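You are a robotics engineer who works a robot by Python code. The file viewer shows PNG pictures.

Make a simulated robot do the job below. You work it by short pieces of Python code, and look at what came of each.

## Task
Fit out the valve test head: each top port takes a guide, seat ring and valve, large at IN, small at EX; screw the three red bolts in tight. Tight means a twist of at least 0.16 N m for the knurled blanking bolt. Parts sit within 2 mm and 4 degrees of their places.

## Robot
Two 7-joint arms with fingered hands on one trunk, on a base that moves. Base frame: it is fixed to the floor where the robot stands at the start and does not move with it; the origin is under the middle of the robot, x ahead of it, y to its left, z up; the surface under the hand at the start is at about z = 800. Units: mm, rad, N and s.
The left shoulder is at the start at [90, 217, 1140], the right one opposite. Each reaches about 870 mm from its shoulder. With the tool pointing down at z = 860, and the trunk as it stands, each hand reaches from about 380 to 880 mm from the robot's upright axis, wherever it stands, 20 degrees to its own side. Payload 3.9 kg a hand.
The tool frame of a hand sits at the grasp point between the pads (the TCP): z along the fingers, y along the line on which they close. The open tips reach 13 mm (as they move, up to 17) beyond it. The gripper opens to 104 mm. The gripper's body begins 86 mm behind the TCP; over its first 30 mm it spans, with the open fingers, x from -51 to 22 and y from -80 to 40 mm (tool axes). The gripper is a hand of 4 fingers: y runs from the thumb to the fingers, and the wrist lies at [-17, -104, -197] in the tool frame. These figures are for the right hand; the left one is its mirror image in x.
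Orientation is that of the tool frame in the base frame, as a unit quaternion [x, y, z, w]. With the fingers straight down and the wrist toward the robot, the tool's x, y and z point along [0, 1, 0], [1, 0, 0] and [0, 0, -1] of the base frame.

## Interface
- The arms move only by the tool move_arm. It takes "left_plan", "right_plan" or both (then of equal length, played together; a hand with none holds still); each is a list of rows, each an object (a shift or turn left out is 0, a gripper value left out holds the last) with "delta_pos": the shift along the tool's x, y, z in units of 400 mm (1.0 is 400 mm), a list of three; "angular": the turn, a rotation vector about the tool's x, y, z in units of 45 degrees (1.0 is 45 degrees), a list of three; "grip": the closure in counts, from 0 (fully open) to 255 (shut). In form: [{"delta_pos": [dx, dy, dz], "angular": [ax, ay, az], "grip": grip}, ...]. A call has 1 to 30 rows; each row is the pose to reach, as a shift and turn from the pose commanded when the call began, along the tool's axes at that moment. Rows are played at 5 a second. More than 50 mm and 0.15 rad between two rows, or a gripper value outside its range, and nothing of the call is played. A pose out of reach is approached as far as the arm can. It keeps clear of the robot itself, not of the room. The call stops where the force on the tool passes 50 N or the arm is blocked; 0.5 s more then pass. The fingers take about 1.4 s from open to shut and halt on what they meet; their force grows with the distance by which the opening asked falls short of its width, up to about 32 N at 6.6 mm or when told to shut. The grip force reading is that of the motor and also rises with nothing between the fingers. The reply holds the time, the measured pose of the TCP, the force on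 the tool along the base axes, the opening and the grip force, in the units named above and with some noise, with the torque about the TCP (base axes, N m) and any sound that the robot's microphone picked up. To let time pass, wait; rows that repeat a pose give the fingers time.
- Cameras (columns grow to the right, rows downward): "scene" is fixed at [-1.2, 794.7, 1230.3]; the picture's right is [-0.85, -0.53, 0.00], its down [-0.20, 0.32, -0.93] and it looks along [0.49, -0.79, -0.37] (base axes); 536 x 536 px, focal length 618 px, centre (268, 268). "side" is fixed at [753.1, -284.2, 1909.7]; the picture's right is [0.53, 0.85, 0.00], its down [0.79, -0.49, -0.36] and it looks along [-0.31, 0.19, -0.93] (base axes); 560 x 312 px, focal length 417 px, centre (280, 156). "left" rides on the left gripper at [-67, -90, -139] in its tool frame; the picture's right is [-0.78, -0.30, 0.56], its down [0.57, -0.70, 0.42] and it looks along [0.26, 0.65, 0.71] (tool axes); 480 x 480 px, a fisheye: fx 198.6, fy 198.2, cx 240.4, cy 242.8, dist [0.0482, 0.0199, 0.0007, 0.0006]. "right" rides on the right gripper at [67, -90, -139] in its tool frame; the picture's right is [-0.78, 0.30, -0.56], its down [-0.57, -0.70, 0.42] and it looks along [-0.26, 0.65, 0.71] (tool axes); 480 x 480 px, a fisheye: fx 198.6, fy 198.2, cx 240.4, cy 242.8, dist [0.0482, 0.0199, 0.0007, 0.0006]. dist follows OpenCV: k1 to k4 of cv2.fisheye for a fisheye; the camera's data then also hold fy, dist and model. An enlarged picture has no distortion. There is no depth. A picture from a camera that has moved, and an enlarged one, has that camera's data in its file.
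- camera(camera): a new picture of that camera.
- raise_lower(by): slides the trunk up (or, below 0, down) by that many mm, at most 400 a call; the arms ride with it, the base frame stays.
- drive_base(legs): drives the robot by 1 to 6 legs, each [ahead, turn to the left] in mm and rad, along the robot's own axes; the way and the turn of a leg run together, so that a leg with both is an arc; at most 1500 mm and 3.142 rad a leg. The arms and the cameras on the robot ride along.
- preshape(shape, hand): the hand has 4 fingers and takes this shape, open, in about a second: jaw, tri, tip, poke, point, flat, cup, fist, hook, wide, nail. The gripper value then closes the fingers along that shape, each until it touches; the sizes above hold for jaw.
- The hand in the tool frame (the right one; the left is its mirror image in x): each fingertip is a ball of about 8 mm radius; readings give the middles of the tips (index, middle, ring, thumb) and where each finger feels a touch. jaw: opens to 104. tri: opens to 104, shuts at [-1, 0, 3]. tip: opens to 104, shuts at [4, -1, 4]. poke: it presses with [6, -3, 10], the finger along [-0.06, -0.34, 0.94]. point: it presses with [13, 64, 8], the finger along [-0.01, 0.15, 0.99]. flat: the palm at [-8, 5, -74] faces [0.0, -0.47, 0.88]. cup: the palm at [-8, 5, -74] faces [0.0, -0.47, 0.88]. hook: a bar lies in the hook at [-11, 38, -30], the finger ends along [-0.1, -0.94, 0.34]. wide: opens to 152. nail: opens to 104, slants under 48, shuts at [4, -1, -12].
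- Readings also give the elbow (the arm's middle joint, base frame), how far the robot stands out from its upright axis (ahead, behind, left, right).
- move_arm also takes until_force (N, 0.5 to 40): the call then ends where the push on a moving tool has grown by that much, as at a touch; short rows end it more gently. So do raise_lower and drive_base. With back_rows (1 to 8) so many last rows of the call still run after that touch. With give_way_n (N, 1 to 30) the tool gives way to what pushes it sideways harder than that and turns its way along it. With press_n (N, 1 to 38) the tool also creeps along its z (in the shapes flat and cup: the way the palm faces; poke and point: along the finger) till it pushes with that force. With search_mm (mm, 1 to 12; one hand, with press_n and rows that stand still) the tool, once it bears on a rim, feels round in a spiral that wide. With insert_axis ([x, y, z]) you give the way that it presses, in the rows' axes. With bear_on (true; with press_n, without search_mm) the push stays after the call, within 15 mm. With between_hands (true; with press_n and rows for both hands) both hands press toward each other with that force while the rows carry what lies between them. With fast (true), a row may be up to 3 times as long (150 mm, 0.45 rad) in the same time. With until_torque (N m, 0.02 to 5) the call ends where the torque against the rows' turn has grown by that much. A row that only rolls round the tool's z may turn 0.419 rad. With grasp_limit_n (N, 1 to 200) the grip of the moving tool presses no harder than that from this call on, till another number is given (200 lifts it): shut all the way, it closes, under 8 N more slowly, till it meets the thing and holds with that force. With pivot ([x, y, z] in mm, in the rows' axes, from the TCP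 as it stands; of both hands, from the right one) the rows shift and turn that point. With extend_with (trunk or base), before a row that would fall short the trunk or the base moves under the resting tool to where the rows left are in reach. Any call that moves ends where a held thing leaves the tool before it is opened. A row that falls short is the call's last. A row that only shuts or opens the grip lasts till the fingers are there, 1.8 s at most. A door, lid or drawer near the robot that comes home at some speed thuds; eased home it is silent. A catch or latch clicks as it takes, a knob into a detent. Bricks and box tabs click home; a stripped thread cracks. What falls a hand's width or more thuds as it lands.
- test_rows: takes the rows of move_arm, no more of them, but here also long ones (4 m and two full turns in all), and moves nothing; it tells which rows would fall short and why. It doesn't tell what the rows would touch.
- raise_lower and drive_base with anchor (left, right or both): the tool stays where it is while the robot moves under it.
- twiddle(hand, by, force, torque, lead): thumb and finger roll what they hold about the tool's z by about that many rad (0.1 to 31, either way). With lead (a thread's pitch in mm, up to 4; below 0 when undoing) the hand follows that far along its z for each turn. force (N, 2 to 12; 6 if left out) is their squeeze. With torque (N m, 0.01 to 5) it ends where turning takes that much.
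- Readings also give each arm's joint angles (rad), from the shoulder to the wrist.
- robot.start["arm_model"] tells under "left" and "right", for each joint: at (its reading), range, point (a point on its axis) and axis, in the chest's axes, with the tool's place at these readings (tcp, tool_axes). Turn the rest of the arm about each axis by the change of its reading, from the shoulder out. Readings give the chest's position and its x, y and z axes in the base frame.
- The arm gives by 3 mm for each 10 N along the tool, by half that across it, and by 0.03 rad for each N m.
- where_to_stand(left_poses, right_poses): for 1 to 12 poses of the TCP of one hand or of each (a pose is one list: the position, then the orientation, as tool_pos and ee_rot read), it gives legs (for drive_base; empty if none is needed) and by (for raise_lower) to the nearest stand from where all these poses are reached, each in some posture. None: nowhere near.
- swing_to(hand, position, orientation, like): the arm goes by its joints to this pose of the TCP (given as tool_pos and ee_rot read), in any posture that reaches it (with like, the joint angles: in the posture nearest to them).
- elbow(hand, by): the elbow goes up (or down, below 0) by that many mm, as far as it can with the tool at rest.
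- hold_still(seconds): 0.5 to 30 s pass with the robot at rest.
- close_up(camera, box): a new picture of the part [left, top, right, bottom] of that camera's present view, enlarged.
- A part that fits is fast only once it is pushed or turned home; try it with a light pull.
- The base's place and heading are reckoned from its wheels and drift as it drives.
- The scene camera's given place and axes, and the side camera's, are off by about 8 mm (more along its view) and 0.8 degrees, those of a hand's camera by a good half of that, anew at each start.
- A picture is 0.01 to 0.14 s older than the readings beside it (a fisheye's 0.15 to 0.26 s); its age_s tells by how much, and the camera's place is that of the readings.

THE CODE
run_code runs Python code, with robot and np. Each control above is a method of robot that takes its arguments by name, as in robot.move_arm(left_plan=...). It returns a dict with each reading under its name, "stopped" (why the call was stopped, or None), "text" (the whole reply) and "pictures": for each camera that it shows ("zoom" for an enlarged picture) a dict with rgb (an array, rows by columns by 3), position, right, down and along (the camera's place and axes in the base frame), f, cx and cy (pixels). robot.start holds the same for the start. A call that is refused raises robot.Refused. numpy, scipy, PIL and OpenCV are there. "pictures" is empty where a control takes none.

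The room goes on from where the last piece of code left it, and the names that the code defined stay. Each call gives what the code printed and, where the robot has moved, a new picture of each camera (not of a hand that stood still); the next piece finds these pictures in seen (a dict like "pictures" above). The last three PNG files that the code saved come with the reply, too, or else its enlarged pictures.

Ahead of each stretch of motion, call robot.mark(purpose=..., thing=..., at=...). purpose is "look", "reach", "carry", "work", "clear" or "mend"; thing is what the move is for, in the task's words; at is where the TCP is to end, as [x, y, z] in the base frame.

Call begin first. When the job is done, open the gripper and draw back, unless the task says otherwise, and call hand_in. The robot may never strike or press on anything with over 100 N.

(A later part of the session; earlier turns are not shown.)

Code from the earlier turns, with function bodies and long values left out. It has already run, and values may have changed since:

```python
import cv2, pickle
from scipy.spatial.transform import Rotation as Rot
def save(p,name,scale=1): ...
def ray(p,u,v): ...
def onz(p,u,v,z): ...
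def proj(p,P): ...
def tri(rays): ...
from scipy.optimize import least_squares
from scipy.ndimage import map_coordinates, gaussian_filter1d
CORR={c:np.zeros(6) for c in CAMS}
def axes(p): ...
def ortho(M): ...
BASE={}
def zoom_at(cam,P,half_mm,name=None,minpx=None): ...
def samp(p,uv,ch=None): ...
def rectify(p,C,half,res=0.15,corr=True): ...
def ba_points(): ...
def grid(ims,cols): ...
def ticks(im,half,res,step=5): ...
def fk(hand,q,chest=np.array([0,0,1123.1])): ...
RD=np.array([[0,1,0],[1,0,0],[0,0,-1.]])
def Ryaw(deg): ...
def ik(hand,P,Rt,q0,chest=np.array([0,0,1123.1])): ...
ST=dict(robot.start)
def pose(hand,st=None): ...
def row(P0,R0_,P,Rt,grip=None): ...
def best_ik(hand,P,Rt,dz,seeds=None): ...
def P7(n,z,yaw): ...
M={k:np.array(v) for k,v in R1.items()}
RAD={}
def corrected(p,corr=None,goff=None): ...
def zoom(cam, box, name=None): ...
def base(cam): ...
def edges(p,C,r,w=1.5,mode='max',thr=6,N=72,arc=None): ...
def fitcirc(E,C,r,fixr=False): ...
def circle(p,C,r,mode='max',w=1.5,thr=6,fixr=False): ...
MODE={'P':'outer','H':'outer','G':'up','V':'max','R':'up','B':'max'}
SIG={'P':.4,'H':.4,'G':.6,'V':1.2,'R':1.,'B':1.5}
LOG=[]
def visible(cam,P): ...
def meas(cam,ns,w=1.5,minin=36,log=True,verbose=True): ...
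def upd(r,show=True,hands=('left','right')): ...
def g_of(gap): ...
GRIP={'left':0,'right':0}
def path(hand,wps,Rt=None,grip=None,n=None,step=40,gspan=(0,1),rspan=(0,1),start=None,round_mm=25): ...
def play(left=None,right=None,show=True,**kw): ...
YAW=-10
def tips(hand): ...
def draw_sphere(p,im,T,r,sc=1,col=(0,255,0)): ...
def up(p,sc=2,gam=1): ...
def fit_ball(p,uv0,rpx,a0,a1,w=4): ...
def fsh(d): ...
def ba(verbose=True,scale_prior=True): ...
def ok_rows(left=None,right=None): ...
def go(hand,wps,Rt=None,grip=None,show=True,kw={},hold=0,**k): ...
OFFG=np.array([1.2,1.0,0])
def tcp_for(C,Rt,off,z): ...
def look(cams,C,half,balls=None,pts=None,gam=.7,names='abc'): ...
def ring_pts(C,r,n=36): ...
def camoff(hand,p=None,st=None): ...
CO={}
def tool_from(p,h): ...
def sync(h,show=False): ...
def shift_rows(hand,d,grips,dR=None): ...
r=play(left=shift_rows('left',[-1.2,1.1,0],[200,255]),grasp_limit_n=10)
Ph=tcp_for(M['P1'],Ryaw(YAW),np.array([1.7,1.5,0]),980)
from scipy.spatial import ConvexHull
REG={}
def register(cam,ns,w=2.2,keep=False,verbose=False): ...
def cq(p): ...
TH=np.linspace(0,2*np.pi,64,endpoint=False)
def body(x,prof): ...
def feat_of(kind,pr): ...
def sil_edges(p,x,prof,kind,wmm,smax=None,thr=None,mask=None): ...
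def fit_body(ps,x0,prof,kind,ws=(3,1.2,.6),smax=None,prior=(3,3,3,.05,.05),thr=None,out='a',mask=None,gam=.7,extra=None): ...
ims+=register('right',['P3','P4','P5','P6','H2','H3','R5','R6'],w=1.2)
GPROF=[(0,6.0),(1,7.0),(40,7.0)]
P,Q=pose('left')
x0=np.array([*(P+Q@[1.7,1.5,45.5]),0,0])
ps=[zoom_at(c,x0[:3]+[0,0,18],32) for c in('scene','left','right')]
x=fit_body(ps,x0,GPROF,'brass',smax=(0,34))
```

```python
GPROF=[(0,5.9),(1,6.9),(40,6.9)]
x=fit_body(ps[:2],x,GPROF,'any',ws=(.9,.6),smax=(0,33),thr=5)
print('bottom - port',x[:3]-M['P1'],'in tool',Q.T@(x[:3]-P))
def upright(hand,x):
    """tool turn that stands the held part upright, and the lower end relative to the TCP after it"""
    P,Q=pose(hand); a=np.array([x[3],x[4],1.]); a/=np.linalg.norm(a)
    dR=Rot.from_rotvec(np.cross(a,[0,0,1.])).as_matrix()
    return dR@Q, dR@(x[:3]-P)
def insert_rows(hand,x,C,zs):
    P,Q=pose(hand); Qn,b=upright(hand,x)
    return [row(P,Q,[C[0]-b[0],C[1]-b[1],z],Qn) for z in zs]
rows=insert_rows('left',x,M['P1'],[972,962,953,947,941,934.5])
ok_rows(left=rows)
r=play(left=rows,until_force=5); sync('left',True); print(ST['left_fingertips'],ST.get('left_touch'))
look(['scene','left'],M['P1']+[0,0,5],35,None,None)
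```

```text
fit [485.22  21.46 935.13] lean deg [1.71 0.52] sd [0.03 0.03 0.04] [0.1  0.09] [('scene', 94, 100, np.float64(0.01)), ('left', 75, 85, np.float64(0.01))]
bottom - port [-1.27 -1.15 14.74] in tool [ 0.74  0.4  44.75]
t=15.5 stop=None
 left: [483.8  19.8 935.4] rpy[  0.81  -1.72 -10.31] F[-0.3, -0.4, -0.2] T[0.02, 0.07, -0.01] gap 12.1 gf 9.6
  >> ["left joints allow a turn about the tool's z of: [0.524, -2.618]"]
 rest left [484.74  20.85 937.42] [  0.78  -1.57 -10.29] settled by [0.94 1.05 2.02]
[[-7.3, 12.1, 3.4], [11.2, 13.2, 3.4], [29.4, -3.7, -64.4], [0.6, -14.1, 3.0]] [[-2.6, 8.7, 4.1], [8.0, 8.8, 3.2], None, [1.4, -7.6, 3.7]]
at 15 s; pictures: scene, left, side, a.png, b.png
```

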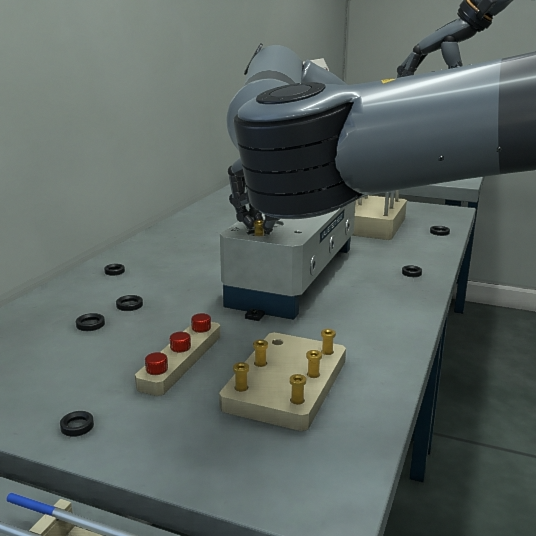

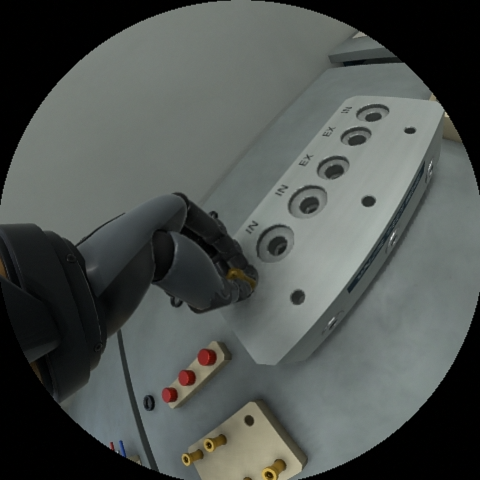

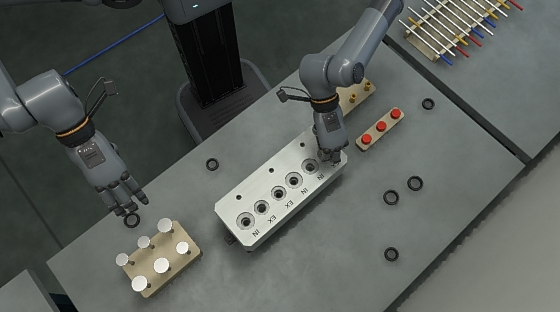

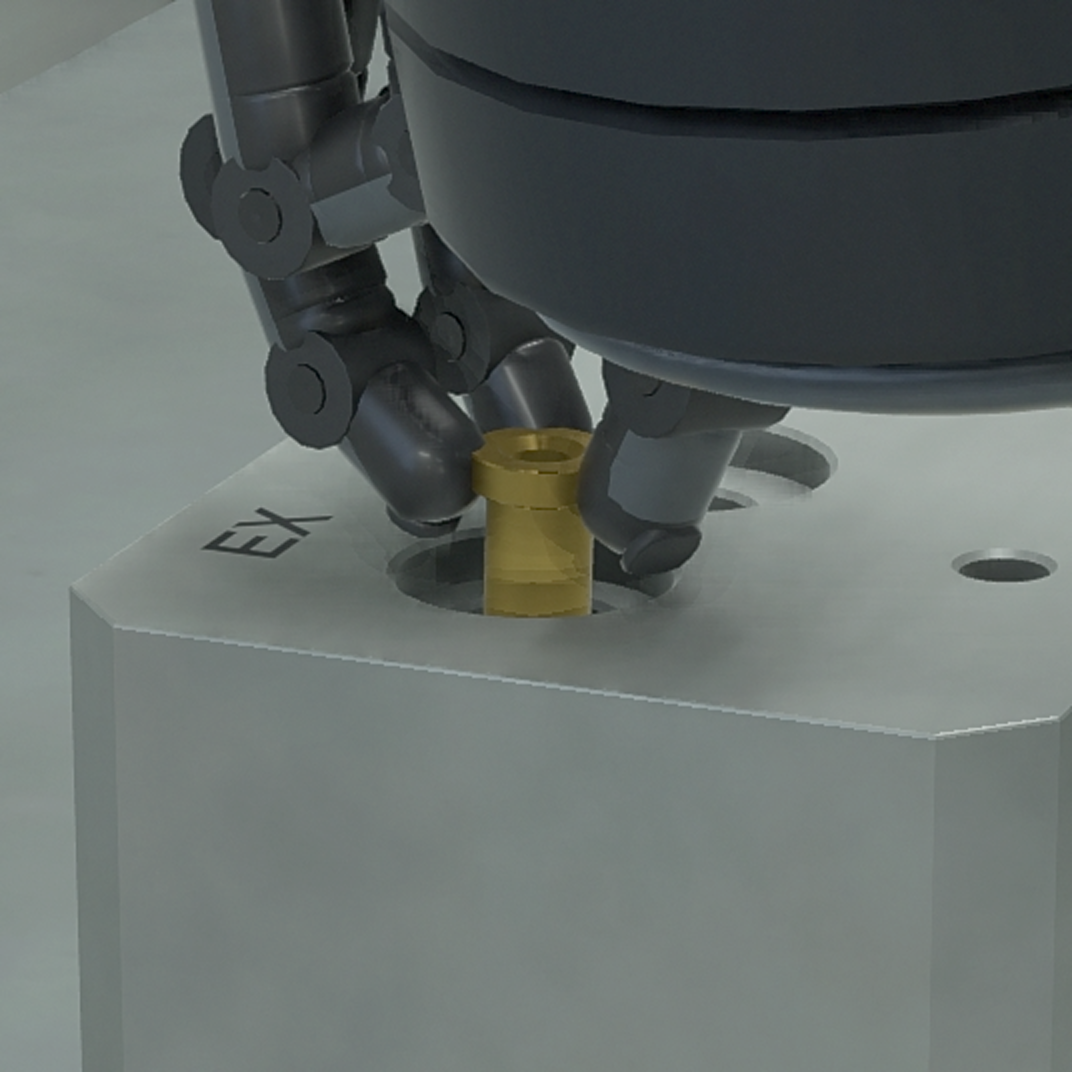

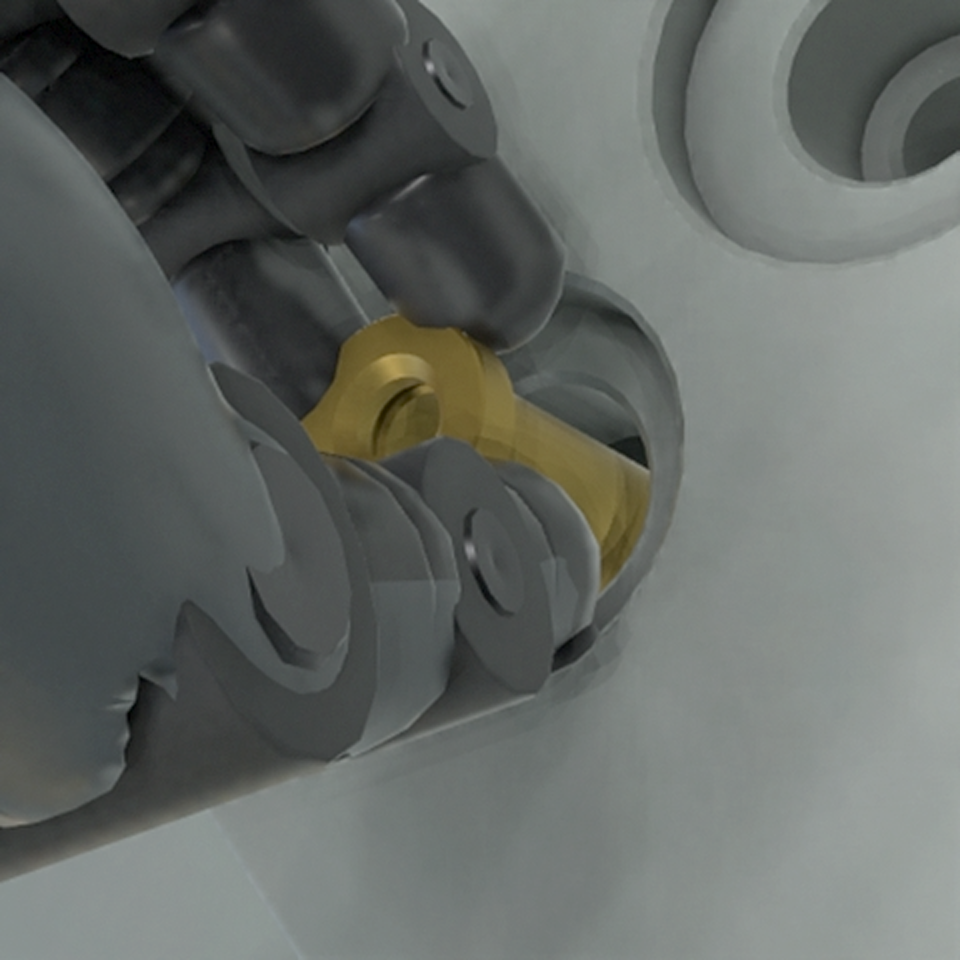

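```python
def release(hand,gap,thing):
    P,Q=pose(hand); robot.mark(purpose='clear',thing=thing,at=P.tolist())
    return play(**{hand:shift_rows(hand,[0,0,0],[g_of(gap)])},show=False)
def reach_guide(n):
    sync('left'); P,Q=pose('left')
    Pg=tcp_for(M[n],Ryaw(YAW),OFFG,851.7)
    robot.mark(purpose='reach',thing='guide',at=Pg.tolist())
    go('left',[P+[0,0,22],[425,110,958],Pg+[0,0,50],Pg],Ryaw(YAW),step=36,rspan=(.1,.6),hold=0)
    sync('left',True)
    return part_in_tool('left',n)
def part_in_tool(hand,n,r=None,mode='max',w=2.5):
    REG[hand]=np.zeros(6)
    p=zoom_at(hand,M[n],(r or RAD[n])+14); c=circle(p,M[n],r or RAD[n],mode,w,fixr=True); P,Q=pose(hand)
    im=up(p,1.5,.7)
    for u,v in proj(corrected(p),ring_pts(c[0],c[1],60)): cv2.circle(im,(int(u*1.5),int(v*1.5)),1,(255,0,0),-1)
    save(im,'a')
    print(' seen',n,c[0]-M[n],round(c[1],2),c[2],'in tool',Q.T@(c[0]-P),'by map',Q.T@(M[n]-P))
    return Q.T@(c[0]-P)
release('left',36,'guide')
t=reach_guide('G2')
base('side'); save(up(zoom_at('side',M['P1'],30),2),'b')
```

```text
>> ["left joints allow a turn about the tool's z of: [0.524, -2.618]"]
t=19.7 stop=None
 left: [361.5 213.6 849.5] rpy[  0.1   -0.24 -10.07] F[0.1, 0.2, 0.3] T[-0.01, 0.02, -0.01] gap 36.5 gf 0.1
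  >> ["left joints allow a turn about the tool's z of: [0.349, -5.76]"]
 rest left [361.5  215.52 850.5 ] [ 0.15 -0.21 -9.88] settled by [0.   1.92 1.  ]
 seen G2 [0.33 1.2  0.  ] 5.61 21 in tool [ 0.68  2.06 -0.57] by map [-0.56  1.94 -0.57]
at 20 s; pictures: scene, left, side, a.png, b.png
```

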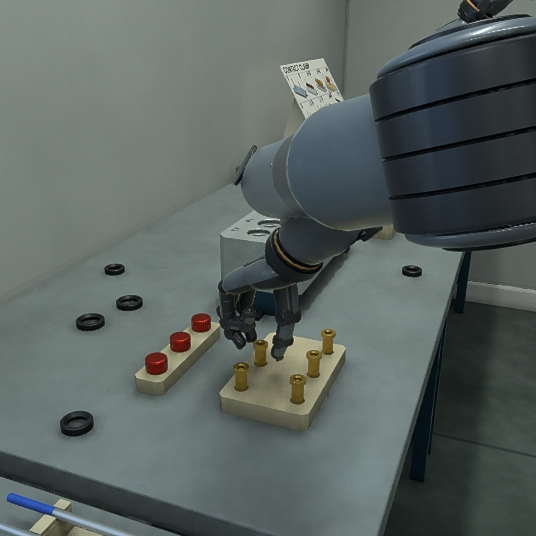

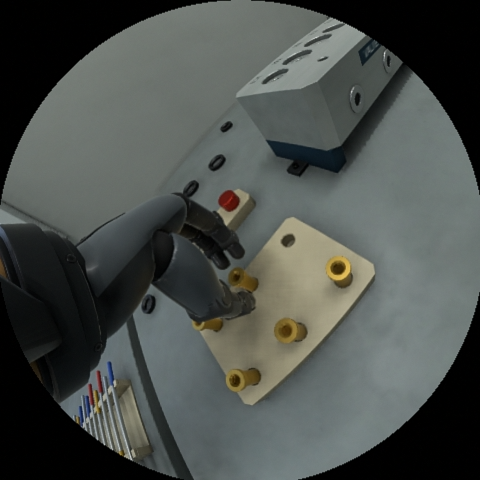

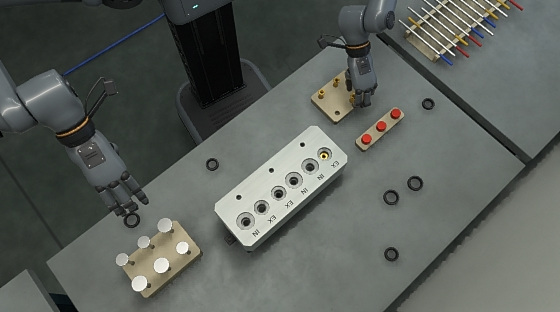

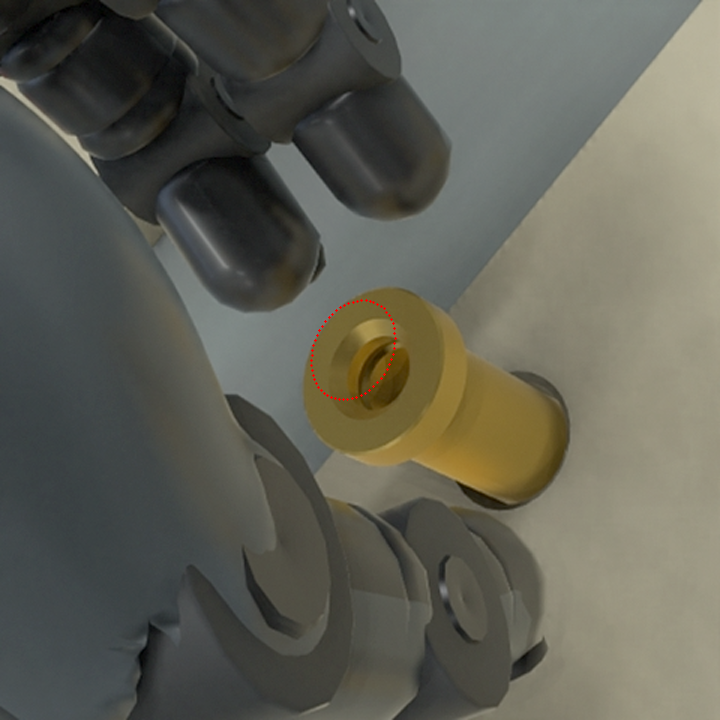

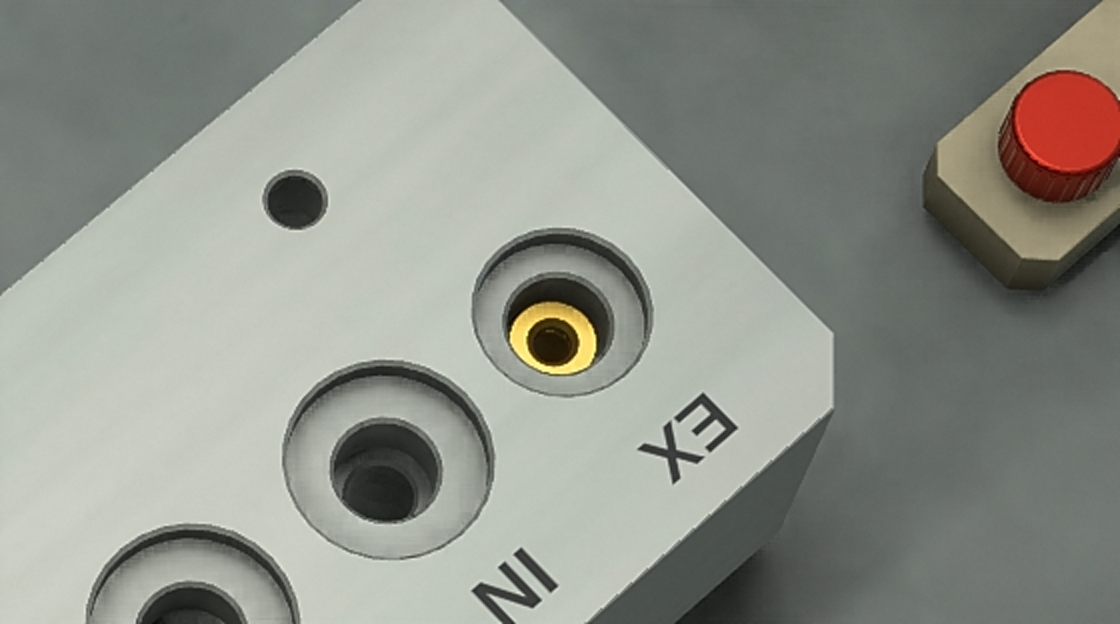

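```python
def depth_on_axis(cam,n,r,z0,mode='up',w=1.5,show=None):
    C=M[n].copy(); C[2]=z0
    p=zoom_at(cam,C,25); q=cq(p); c=circle(p,C,r,mode,w)
    if c is None: return None
    uv=proj(corrected(p),c[0])[0]; o,d=ray(q,*uv)
    t=((M[n]-o)[:2]@d[:2])/(d[:2]@d[:2]); X=o+t*d
    if show is not None:
        im=up(p,1.0,.8)
        for u,v in proj(corrected(p),ring_pts(c[0],c[1],40)): cv2.circle(im,(int(u),int(v)),1,(255,0,0),-1)
        H,W=im.shape[:2]; u,v=int(uv[0]),int(uv[1]); show.append(im[max(0,v-110):v+110,max(0,u-110):u+110])
    return X[2]-M[n][2],np.linalg.norm((X-M[n])[:2]),c[1],c[2]
ims=[]
print('guide top',depth_on_axis('side','P1',5.6,905,show=ims))
for n in('P2','P3'): print('ring floor',depth_on_axis('side',n,11.6,913.5,'up',1.0,ims))
save(grid(ims,3),'b',2)
CPROF=[(0,9.5),(4.7,9.5),(5,9.2)]
def collar_in_tool(n):
    REG['left']=np.zeros(6); p=zoom_at('left',M[n],20); P,Q=pose('left')
    x=fit_body([p],np.array([*(M[n]-[0,0,5]),0,0]),CPROF,'brass',ws=(4,1.5,.7),prior=(4,4,.02,.0005,.0005),thr=10)
    top=x[:3]+[0,0,5]; print(' seen-map',top-M[n],'in tool',Q.T@(top-P),'by map',Q.T@(M[n]-P)); return Q.T@(top-P)
sync('left',True); print(BASE['left']['age_s'])
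t=collar_in_tool('G2')
```

```text
guide top (np.float64(-18.173500836950097), np.float64(0.10941095317933815), np.float64(5.565043083443378), np.int64(72))
ring floor (np.float64(-6.94932091834778), np.float64(0.005379543041947474), np.float64(11.897012584132364), np.int64(72))
ring floor (np.float64(-7.064708975783901), np.float64(0.0014122966060571244), np.float64(11.913076271757859), np.int64(71))
 rest left [361.5  215.52 850.5 ] [ 0.15 -0.21 -9.88] settled by [0. 0. 0.]
0.163
 fit [359.93 214.98 846.07] lean deg [ 0. -0.] sd [0.03 0.03 0.02] [0.03 0.03] [('left', 53, 83, np.float64(-0.11))]
 seen-map [-3.39  0.35 -0.  ] in tool [-0.8  -1.46 -0.58] by map [-0.56  1.94 -0.57]
at 20 s; pictures: b.png, a.png
```

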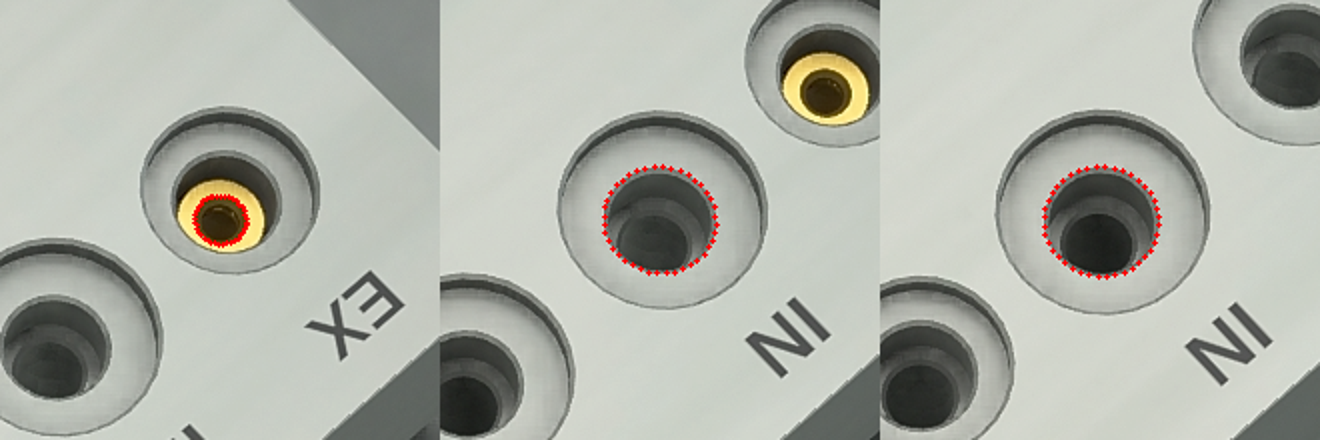

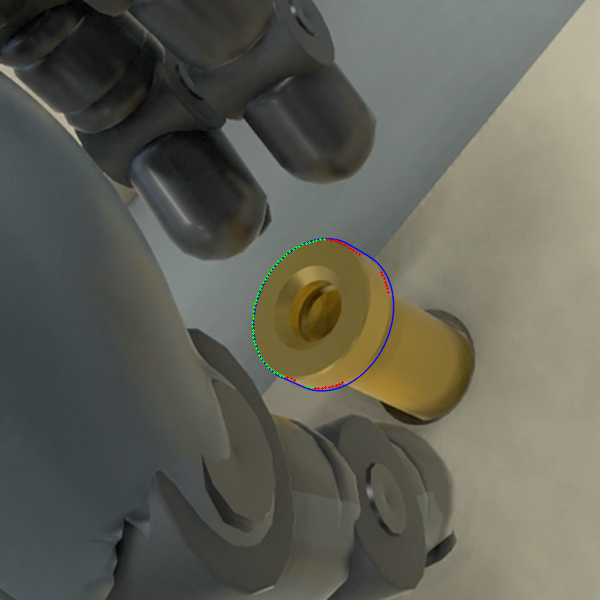

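```python
MODE['G']='max'
def true_tool(hand):
    return tool_from_q(cq(BASE[hand]),hand)
def tool_from_q(q,hand):
    c=CORR[hand]; A=ortho(axes(q))@Rot.from_rotvec(c[3:]).as_matrix().T
    pos=q['position']-A@c[:3]; Q=A@CO[hand][1].T
    return pos-Q@CO[hand][0],Q
GTOP=[(0,9.45),(4.2,9.45),(4.5,9.15)]
def reg_by_guides(ns):
    obs=[]; REG['left']=np.zeros(6); ims=[]
    for n in ns:
        if not visible('left',M[n]): continue
        p=zoom_at('left',M[n],16); C=M[n]+DGUESS
        c=circle(p,C,5.58,'max',1.3,thr=3,fixr=True)
        if c is None: continue
        im=rectify(p,M[n],15,.15).copy()
        for e,i in zip(c[3],c[4]): im[int((M[n][0]-e[0]+15)/.15),int((M[n][1]-e[1]+15)/.15)]=(0,255,0) if i else (255,0,0)
        ims.append(im); print(n,c[0]-M[n],c[2])
        if c[2]>35: obs.append((p,n,proj(corrected(p),c[0])[0]))
    def f(x):
        return np.concatenate([x/[2,2,2,.004,.004,.004]]+[(proj(corrected(p,CORR['left']+x),M[n])[0]-uv)/.7 for p,n,uv in obs])
    s=least_squares(f,np.zeros(6),x_scale=[1,1,1,.001,.001,.001],loss='soft_l1'); REG['left']=s.x
    print(' reg',s.x[:3],np.degrees(s.x[3:]),s.fun[6:]); save(grid(ims,6),'b')
DGUESS=np.array([-3.3,.3,0])
reg_by_guides(['G2','G4','G5','G6'])
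P,Q=true_tool('left'); print('true',P,Rot.from_matrix(Q@RD.T).as_euler('xyz',degrees=True),'guide in tool',Q.T@(M['G2']-P))
look(['scene'],M['G2'],35,(P+np.array(ST['left_fingertips'])@Q.T)[[0,1,3]],None)
```

```text
G2 [-3.06  0.62  0.  ] 54
G4 [-2.08 -0.34  0.  ] 71
G5 [-2.07  0.68  0.  ] 71
G6 [-2.1   1.53  0.  ] 72
 reg [-0.79 -2.71 -0.64] [0.   0.02 0.13] [ 0.13  0.1  -0.42 -0.03  0.2  -0.04 -0.01 -0.07]
true [363.01 214.13 852.56] [ 0.21 -0.17 -9.98] guide in tool [0.54 0.21 1.48]
at 20 s; pictures: b.png, a.png
```

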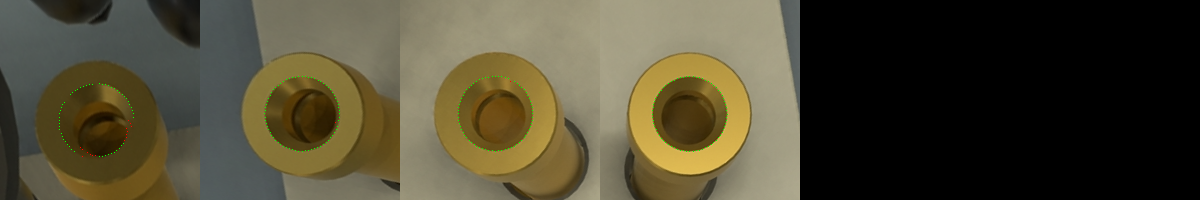

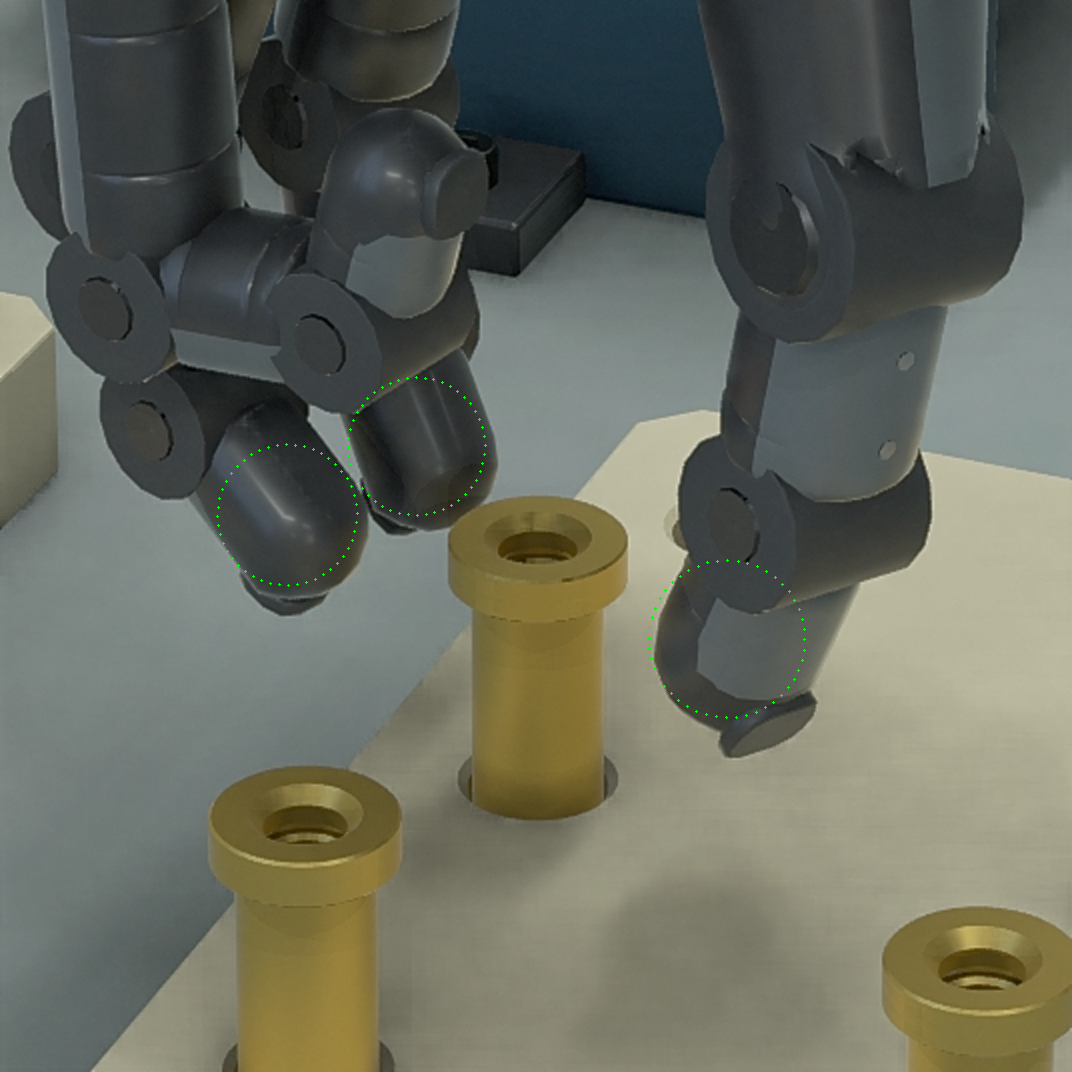

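```python
EST={'left':(np.array([362.4,213.8,851.7]),Ryaw(YAW)),'right':(np.array([368,-405,1096.9]),Ryaw(0))}
def reading(hand,st=None):
    st=ST if st is None else st
    return np.array(st[hand+'_tool_pos'],float),Rot.from_quat(st[hand+'_ee_rot']).as_matrix()
def pose(hand,st=None):
    return (EST[hand][0].copy(),EST[hand][1].copy()) if st is None else reading(hand,st)
def rpy(Q): return Rot.from_matrix(Q@RD.T).as_euler('xyz',degrees=True)
def blend(a,b,k,kr=None):
    kr=k if kr is None else kr
    return a[0]+(b[0]-a[0])*k, Rot.from_rotvec(Rot.from_matrix(b[1]@a[1].T).as_rotvec()*kr).as_matrix()@a[1]
def upd(r,show=True,hands=('left','right')):
    for k,v in r.items():
        if k not in('pictures','text'): ST[k]=v
    if show:
        s=f"t={ST['clock']} stop={r.get('stopped')}"
        for h in hands:
            P,Q=reading(h)
            s+=f"\n {h}: read {P} {rpy(Q)} est {EST[h][0]} {rpy(EST[h][1])} F{ST[h+'_ft_force']} T{ST[h+'_wrist_torque']} gap {ST[h+'_finger_gap']} gf {ST[h+'_finger_force']}"
        print(s)
    return r
def extra_text(r):
    known=('clock','left_','right_','trunk travel','robot x','stands out','chest','at ','left joints allow','right joints allow')
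    ex=[l for l in r['text'].split('\n') if not l.startswith(known)]
    if ex: print('  >>',ex)
    return ex
def from_readings(h):
    EST[h]=blend(reading(h),tool_from(base(h),h),.5)
def play(left=None,right=None,show=True,**kw):
    a={}
    if left and right:
        n=max(len(left),len(right)); left=left+[left[-1]]*(n-len(left)); right=right+[right[-1]]*(n-len(right))
    if left: a['left_plan']=left
    if right: a['right_plan']=right
    r=robot.move_arm(**a,**kw); upd(r,False); REG.clear()
    for h,rows in(('left',left),('right',right)):
        if not rows: continue
        for x in rows:
            if 'grip' in x: GRIP[h]=x['grip']
        P,Q=EST[h]; x=rows[-1]
        EST[h]=(P+Q@np.array(x.get('delta_pos',[0,0,0]))*400,Q@Rot.from_rotvec(np.array(x.get('angular',[0,0,0]))*np.pi/4).as_matrix())
        if r['stopped'] or any(k in kw for k in('press_n','give_way_n')) or np.linalg.norm(EST[h][0]-reading(h)[0])>5:
            from_readings(h); print('  (estimate taken from the readings)')
    upd(r,show,[h for h,x in(('left',left),('right',right)) if x]); extra_text(r)
    return r
def path(hand,wps,Rt=None,grip=None,n=None,step=40,gspan=(0,1),rspan=(0,1),start=None,round_mm=25,soft=True):
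    P0,Q0=pose(hand) if start is None else start
    pts=np.array([P0]+[np.array(w,float) for w in wps]); dense=[pts[0]]
    for i in range(1,len(pts)-1):
        a,b,c=pts[i-1],pts[i],pts[i+1]
        d=min(round_mm,.5*np.linalg.norm(b-a),.5*np.linalg.norm(c-b))
        s=b+(a-b)/np.linalg.norm(a-b)*d; e=b+(c-b)/np.linalg.norm(c-b)*d
        for t in np.linspace(0,1,9): dense.append((1-t)**2*s+2*t*(1-t)*b+t*t*e)
    dense.append(pts[-1]); dense=np.array(dense)
    S=np.concatenate([[0],np.cumsum(np.linalg.norm(np.diff(dense,axis=0),axis=1)+1e-9)]); L=S[-1]
    Rt=Q0 if Rt is None else Rt
    rv=Rot.from_matrix(Q0.T@Rt).as_rotvec(); ang=np.linalg.norm(rv)
    # speed up over the first rows and ease out over the last ones
    head,tail=[.3,.65],([.65,.35,.13,.025] if soft else [.6,.25])
    need=max(L/step,ang/.13/(rspan[1]-rspan[0]))
    mid=max(0,int(np.ceil(need-sum(head)-sum(tail)))) if n is None else n-len(head)-len(tail)
    wts=np.array(head+[1.]*mid+tail)
    if need<1 and n is None: wts=np.array([.6,.35,.05]) if need>.15 else np.array([1.])
    assert len(wts)<=30,len(wts)
    rows=[]
    for u in np.cumsum(wts)/wts.sum():
        P=np.array([np.interp(u*L,S,dense[:,j]) for j in range(3)])
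        ur=np.clip((u-rspan[0])/(rspan[1]-rspan[0]),0,1); g=None
        if grip is not None: g=GRIP[hand]+(grip-GRIP[hand])*np.clip((u-gspan[0])/(gspan[1]-gspan[0]),0,1)
        rows.append(row(P0,Q0,P,Q0@Rot.from_rotvec(rv*ur).as_matrix(),g))
    return rows
def seed(hand):
    """start the registration of a hand camera from the tracked pose"""
    p=base(hand); P,Q=EST[hand]; A0=ortho(axes(p)); A=Q@CO[hand][1]; pos=P+Q@CO[hand][0]; c=CORR[hand]
    pos=pos+A@c[:3]; B=A@Rot.from_rotvec(c[3:]).as_matrix()
    REG[hand]=np.concatenate([A0.T@(pos-np.array(p['position'])),Rot.from_matrix(A0.T@B).as_rotvec()])-c
    return REG[hand].copy()
def circle_q(p,C,r,mode,w,thr,fixr):
    old=CORR[p['cam']].copy(); CORR[p['cam']]=old+REG.get(p['cam'],0)
    try:
        c=circle(p,C,r,mode,w,thr,fixr); uv=None if c is None else proj(corrected(p),c[0])[0]
    finally: CORR[p['cam']]=old
    return c,uv
def register(cam,ns,w=2.0,keep=True,minin=42,gain=.8,out=None):
    x0=seed(cam); obs=[]; ims=[]; ps={}
    for n in ns:
        if visible(cam,M[n]):
            try: ps[n]=zoom_at(cam,M[n],RAD[n]+8)
            except robot.Refused: pass
    for ww in (w,1.0):
        obs=[]; ims=[]
        for n,p in ps.items():
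            c,uv=circle_q(p,M[n],RAD[n],MODE[n[0]],ww,2.5 if n[0]=='R' else 4,False)
            good=c is not None and c[2]>=minin and abs(c[1]-RAD[n])<.35
            if good: obs.append(dict(n=n,p={k:v for k,v in p.items() if k!='rgb'},uv=uv,sig=SIG[n[0]]*np.sqrt(72/c[2])*1.3,r=c[1]))
        def f(x):
            return np.concatenate([(x-x0)/[1.2,1.2,1.2,.003,.003,.003]]+[(proj(corrected(o['p'],CORR[cam]+x),M[o['n']])[0]-o['uv'])/o['sig'] for o in obs])
        s=least_squares(f,x0,x_scale=[1,1,1,.001,.001,.001],loss='soft_l1'); REG[cam]=s.x
    if keep and len(obs)>=3: LOG.extend(obs)
    T_=true_tool(cam); 
    print(' reg',cam,[o['n'] for o in obs],'rms',np.sqrt(np.mean(s.fun[6:]**2)).round(2) if obs else None,'true',T_[0],rpy(T_[1]),'true-est',T_[0]-EST[cam][0],'true-camread',T_[0]-tool_from(BASE[cam],cam)[0])
    if len(obs)>=2: EST[cam]=blend(EST[cam],T_,1.0,gain*.6)
    return obs
def close(hand,d=(0,0,0),lim=10,via=200):
    r=play(**{hand:shift_rows(hand,d,[via,255] if np.linalg.norm(d)>0 else [255])},grasp_limit_n=lim); print(' ',ST[hand+'_fingertips'],ST.get(hand+'_touch')); return r
def carry_guide(port,via=None):
    Ph=tcp_for(M[port],Ryaw(YAW),np.array([1.0,0.8,0]),975)
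    robot.mark(purpose='carry',thing='guide',at=[Ph[0],Ph[1],935])
    P,Q=pose('left')
    go('left',[P+[0,0,70]]+(via or [[425,100,988]])+[Ph+[0,0,12],Ph],Ryaw(YAW),step=36)
def measure_guide(port,cams=('scene','left')):
    register('left',[n for n in['P2','P3','P4','P5','P6','H1','H2','H3'] if n!=port],minin=50)
    P,Q=pose('left'); x0=np.array([*(P+Q@[1.0,0.8,44.7]),0,0])
    for c in cams:
        if c!='left': base(c)
    ps=[zoom_at(c,x0[:3]+[0,0,18],32) for c in cams]
    x=fit_body(ps,x0,GPROF,'brass',ws=(3.5,1.5),smax=(0,33),out=None,prior=(3,3,1,.05,.05))
    x=fit_body(ps,x,GPROF,'any',ws=(.8,.5),smax=(0,33),thr=5,prior=(3,3,1,.05,.05))
    print(' bottom - port',x[:3]-M[port],'in tool',Q.T@(x[:3]-P))
    return x
close('left')
carry_guide('P2')
x=measure_guide('P2')
```

```text
t=21.4 stop=None
 left: read [361.6 213.5 850. ] [  0.19  -0.31 -10.07] est [362.4 213.8 851.7] [  0.   0. -10.] F[0.8, 0.6, -0.9] T[0.04, -0.01, -0.03] gap 12.4 gf 6.8
  [[-8.4, 13.8, 4.2], [10.6, 13.1, 4.0], [29.7, -7.4, -57.0], [0.0, -14.1, 1.9]] [[-4.7, 8.6, 3.7], [7.8, 7.9, 4.0], None, [-0.2, -7.2, 2.2]]
t=24.9 stop=None
 left: read [491.2 -27.8 973.9] [  0.19  -0.31 -10.07] est [493.96 -27.6  975.  ] [  0.   0. -10.] F[-0.2, -0.1, 0.1] T[-0.01, -0.02, -0.01] gap 12.4 gf 9.7
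 reg left ['P3', 'P4', 'P5', 'P6', 'H1', 'H2', 'H3'] rms 0.37 true [492.69 -27.43 974.17] [ 0.18  0.05 -9.94] true-est [-1.27  0.17 -0.83] true-camread [ 1.54 -0.68  1.99]
 fit [492.51 -27.12 928.61] lean deg [1.96 1.3 ] sd [0.06 0.05 0.09] [0.19 0.15] [('scene', 68, 97, np.float64(-0.16)), ('left', 60, 61, np.float64(0.03))]
 fit [492.81 -27.08 928.43] lean deg [1.13 1.34] sd [0.04 0.03 0.07] [0.12 0.1 ] [('scene', 82, 89, np.float64(0.01)), ('left', 67, 84, np.float64(0.01))]
 bottom - port [-2.11 -0.33  8.05] in tool [ 0.29  0.08 45.74]
at 25 s; pictures: scene, left, side, a.png
```

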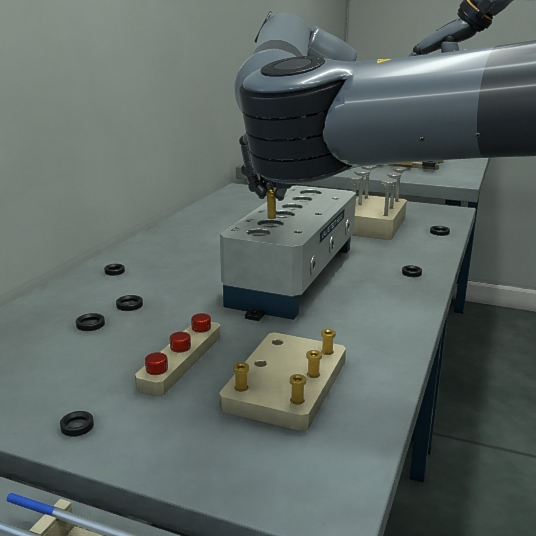

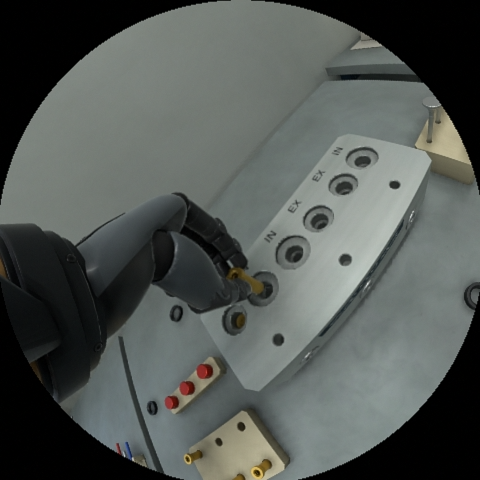

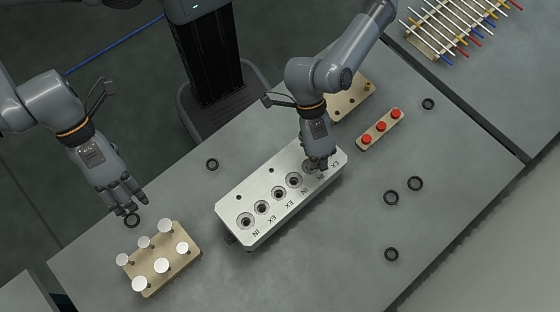

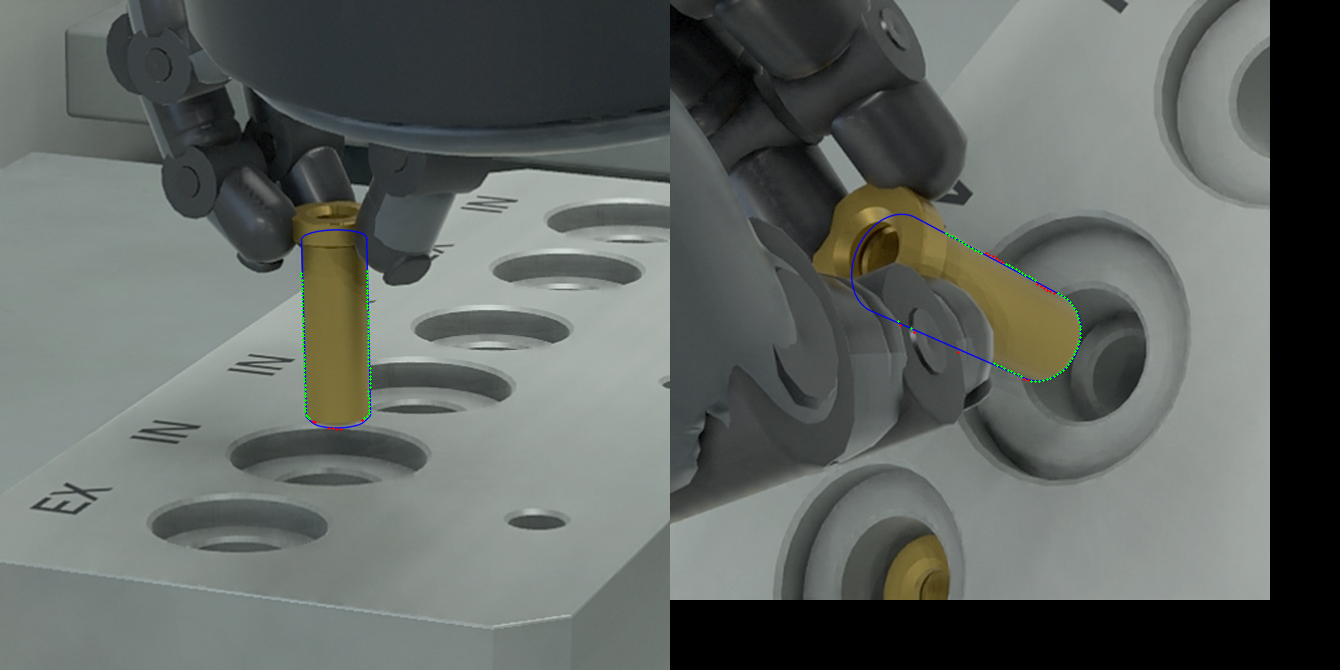

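```python
def insert_guide(x,port):
    rows=insert_rows('left',x,M[port],[968,959,952,946,940,934.5]); ok_rows(left=rows)
    r=play(left=rows,until_force=5); print(' ',ST.get('left_touch'))
    return r
def guide_in_hand_z():
    return np.mean([t[2] for t in ST['left_touch'] if t is not None])
r=insert_guide(x,'P2')
look(['scene'],M['P2']+[0,0,5],35,None,None)
```

```text
t=26.9 stop=None
 left: read [494.1 -28.  934.1] [ 1.55 -1.   -9.99] est [493.89 -28.17 934.5 ] [ 1.6  -0.86 -9.98] F[-0.2, -1.5, 0.1] T[-0.02, 0.0, 0.01] gap 12.4 gf 10.1
  [[-4.0, 8.8, 3.3], [7.9, 7.7, 2.8], None, [0.8, -6.8, 2.8]]
at 27 s; pictures: scene, left, side, a.png
```

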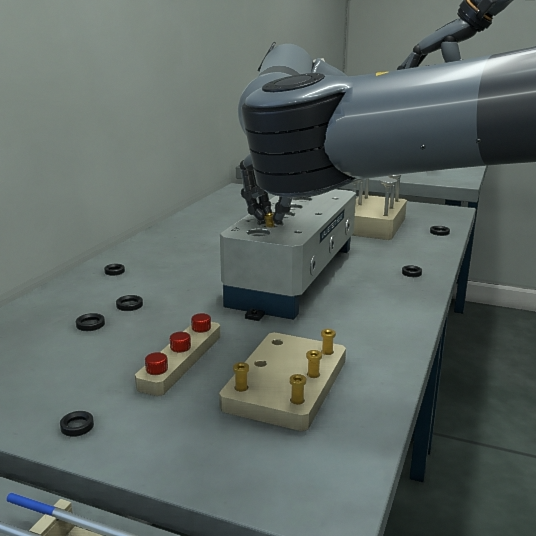

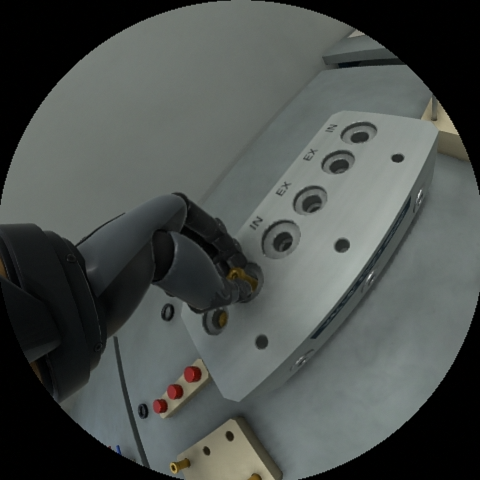

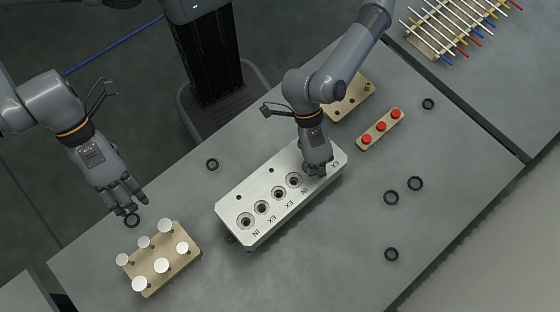

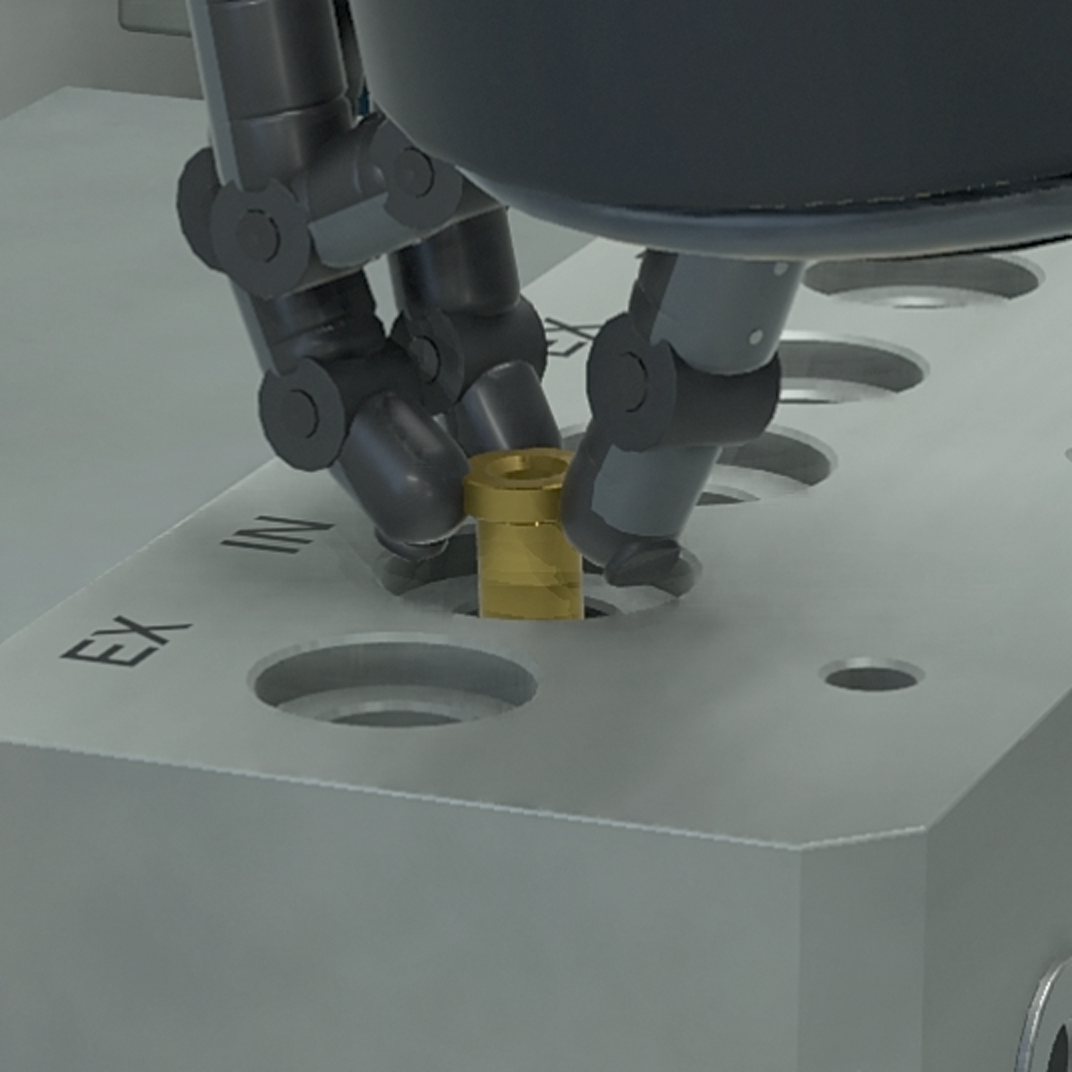

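```python
def reach_guide(n,others,via=None):
    P,Q=pose('left')
    Pg=tcp_for(M[n],Ryaw(YAW),OFFG,851.7)
    robot.mark(purpose='reach',thing='guide',at=Pg.tolist())
    go('left',[P+[0,0,22]]+(via or [[425,110,958]])+[Pg+[0,0,50],Pg],Ryaw(YAW),step=42,rspan=(.1,.6))
    return guide_off(n,others)
def guide_off(n,others):
    register('left',[n]+others,keep=False,w=2.0)
    P,Q=true_tool('left'); p=zoom_at('left',M[n],20)
    x=fit_body([p],np.array([*(M[n]-[0,0,4.5]),0,0]),GTOP,'brass',ws=(3,1.2,.6),prior=(4,4,.02,.0005,.0005),thr=10,smax=(3.5,5))
    top=x[:3]+[0,0,4.5]; t=Q.T@(top-P); print(' seen-map',top-M[n],'in tool',t); return t
def check_port(ns,z0=902.2):
    base('side'); ims=[]
    for n in ns: print(n,'guide top',np.array(depth_on_axis('side',n,5.57,z0,show=ims)))
    save(grid(ims,len(ims)),'b',1.3)
release('left',36,'guide')
t=reach_guide('G1',['G4','G5','G6'])
check_port(['P1','P2'])
```

```text
t=31.7 stop=None
 left: read [352.2 273.3 851.1] [-0.05 -0.41 -9.98] est [351.95 272.79 851.7 ] [  0.   0. -10.] F[1.4, -0.5, 0.3] T[-0.02, -0.01, 0.02] gap 35.6 gf 0.2
 reg left ['G1', 'G4', 'G5', 'G6'] rms 0.25 true [353.17 273.18 850.79] [ 0.04 -0.07 -9.92] true-est [ 1.22  0.39 -0.91] true-camread [ 0.63  0.58 -0.33]
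 fit [352.93 273.68 846.54] lean deg [-0. -0.] sd [0.03 0.02 0.02] [0.03 0.03] [('left', 56, 56, np.float64(-0.01))]
 seen-map [-0.22 -0.12 -0.  ] in tool [ 0.45 -0.33 -0.25]
P1 guide top [-18.22   0.09   5.59  72.  ]
P2 guide top [-18.61   0.16   5.58  72.  ]
at 32 s; pictures: scene, left, side, a.png, b.png
```

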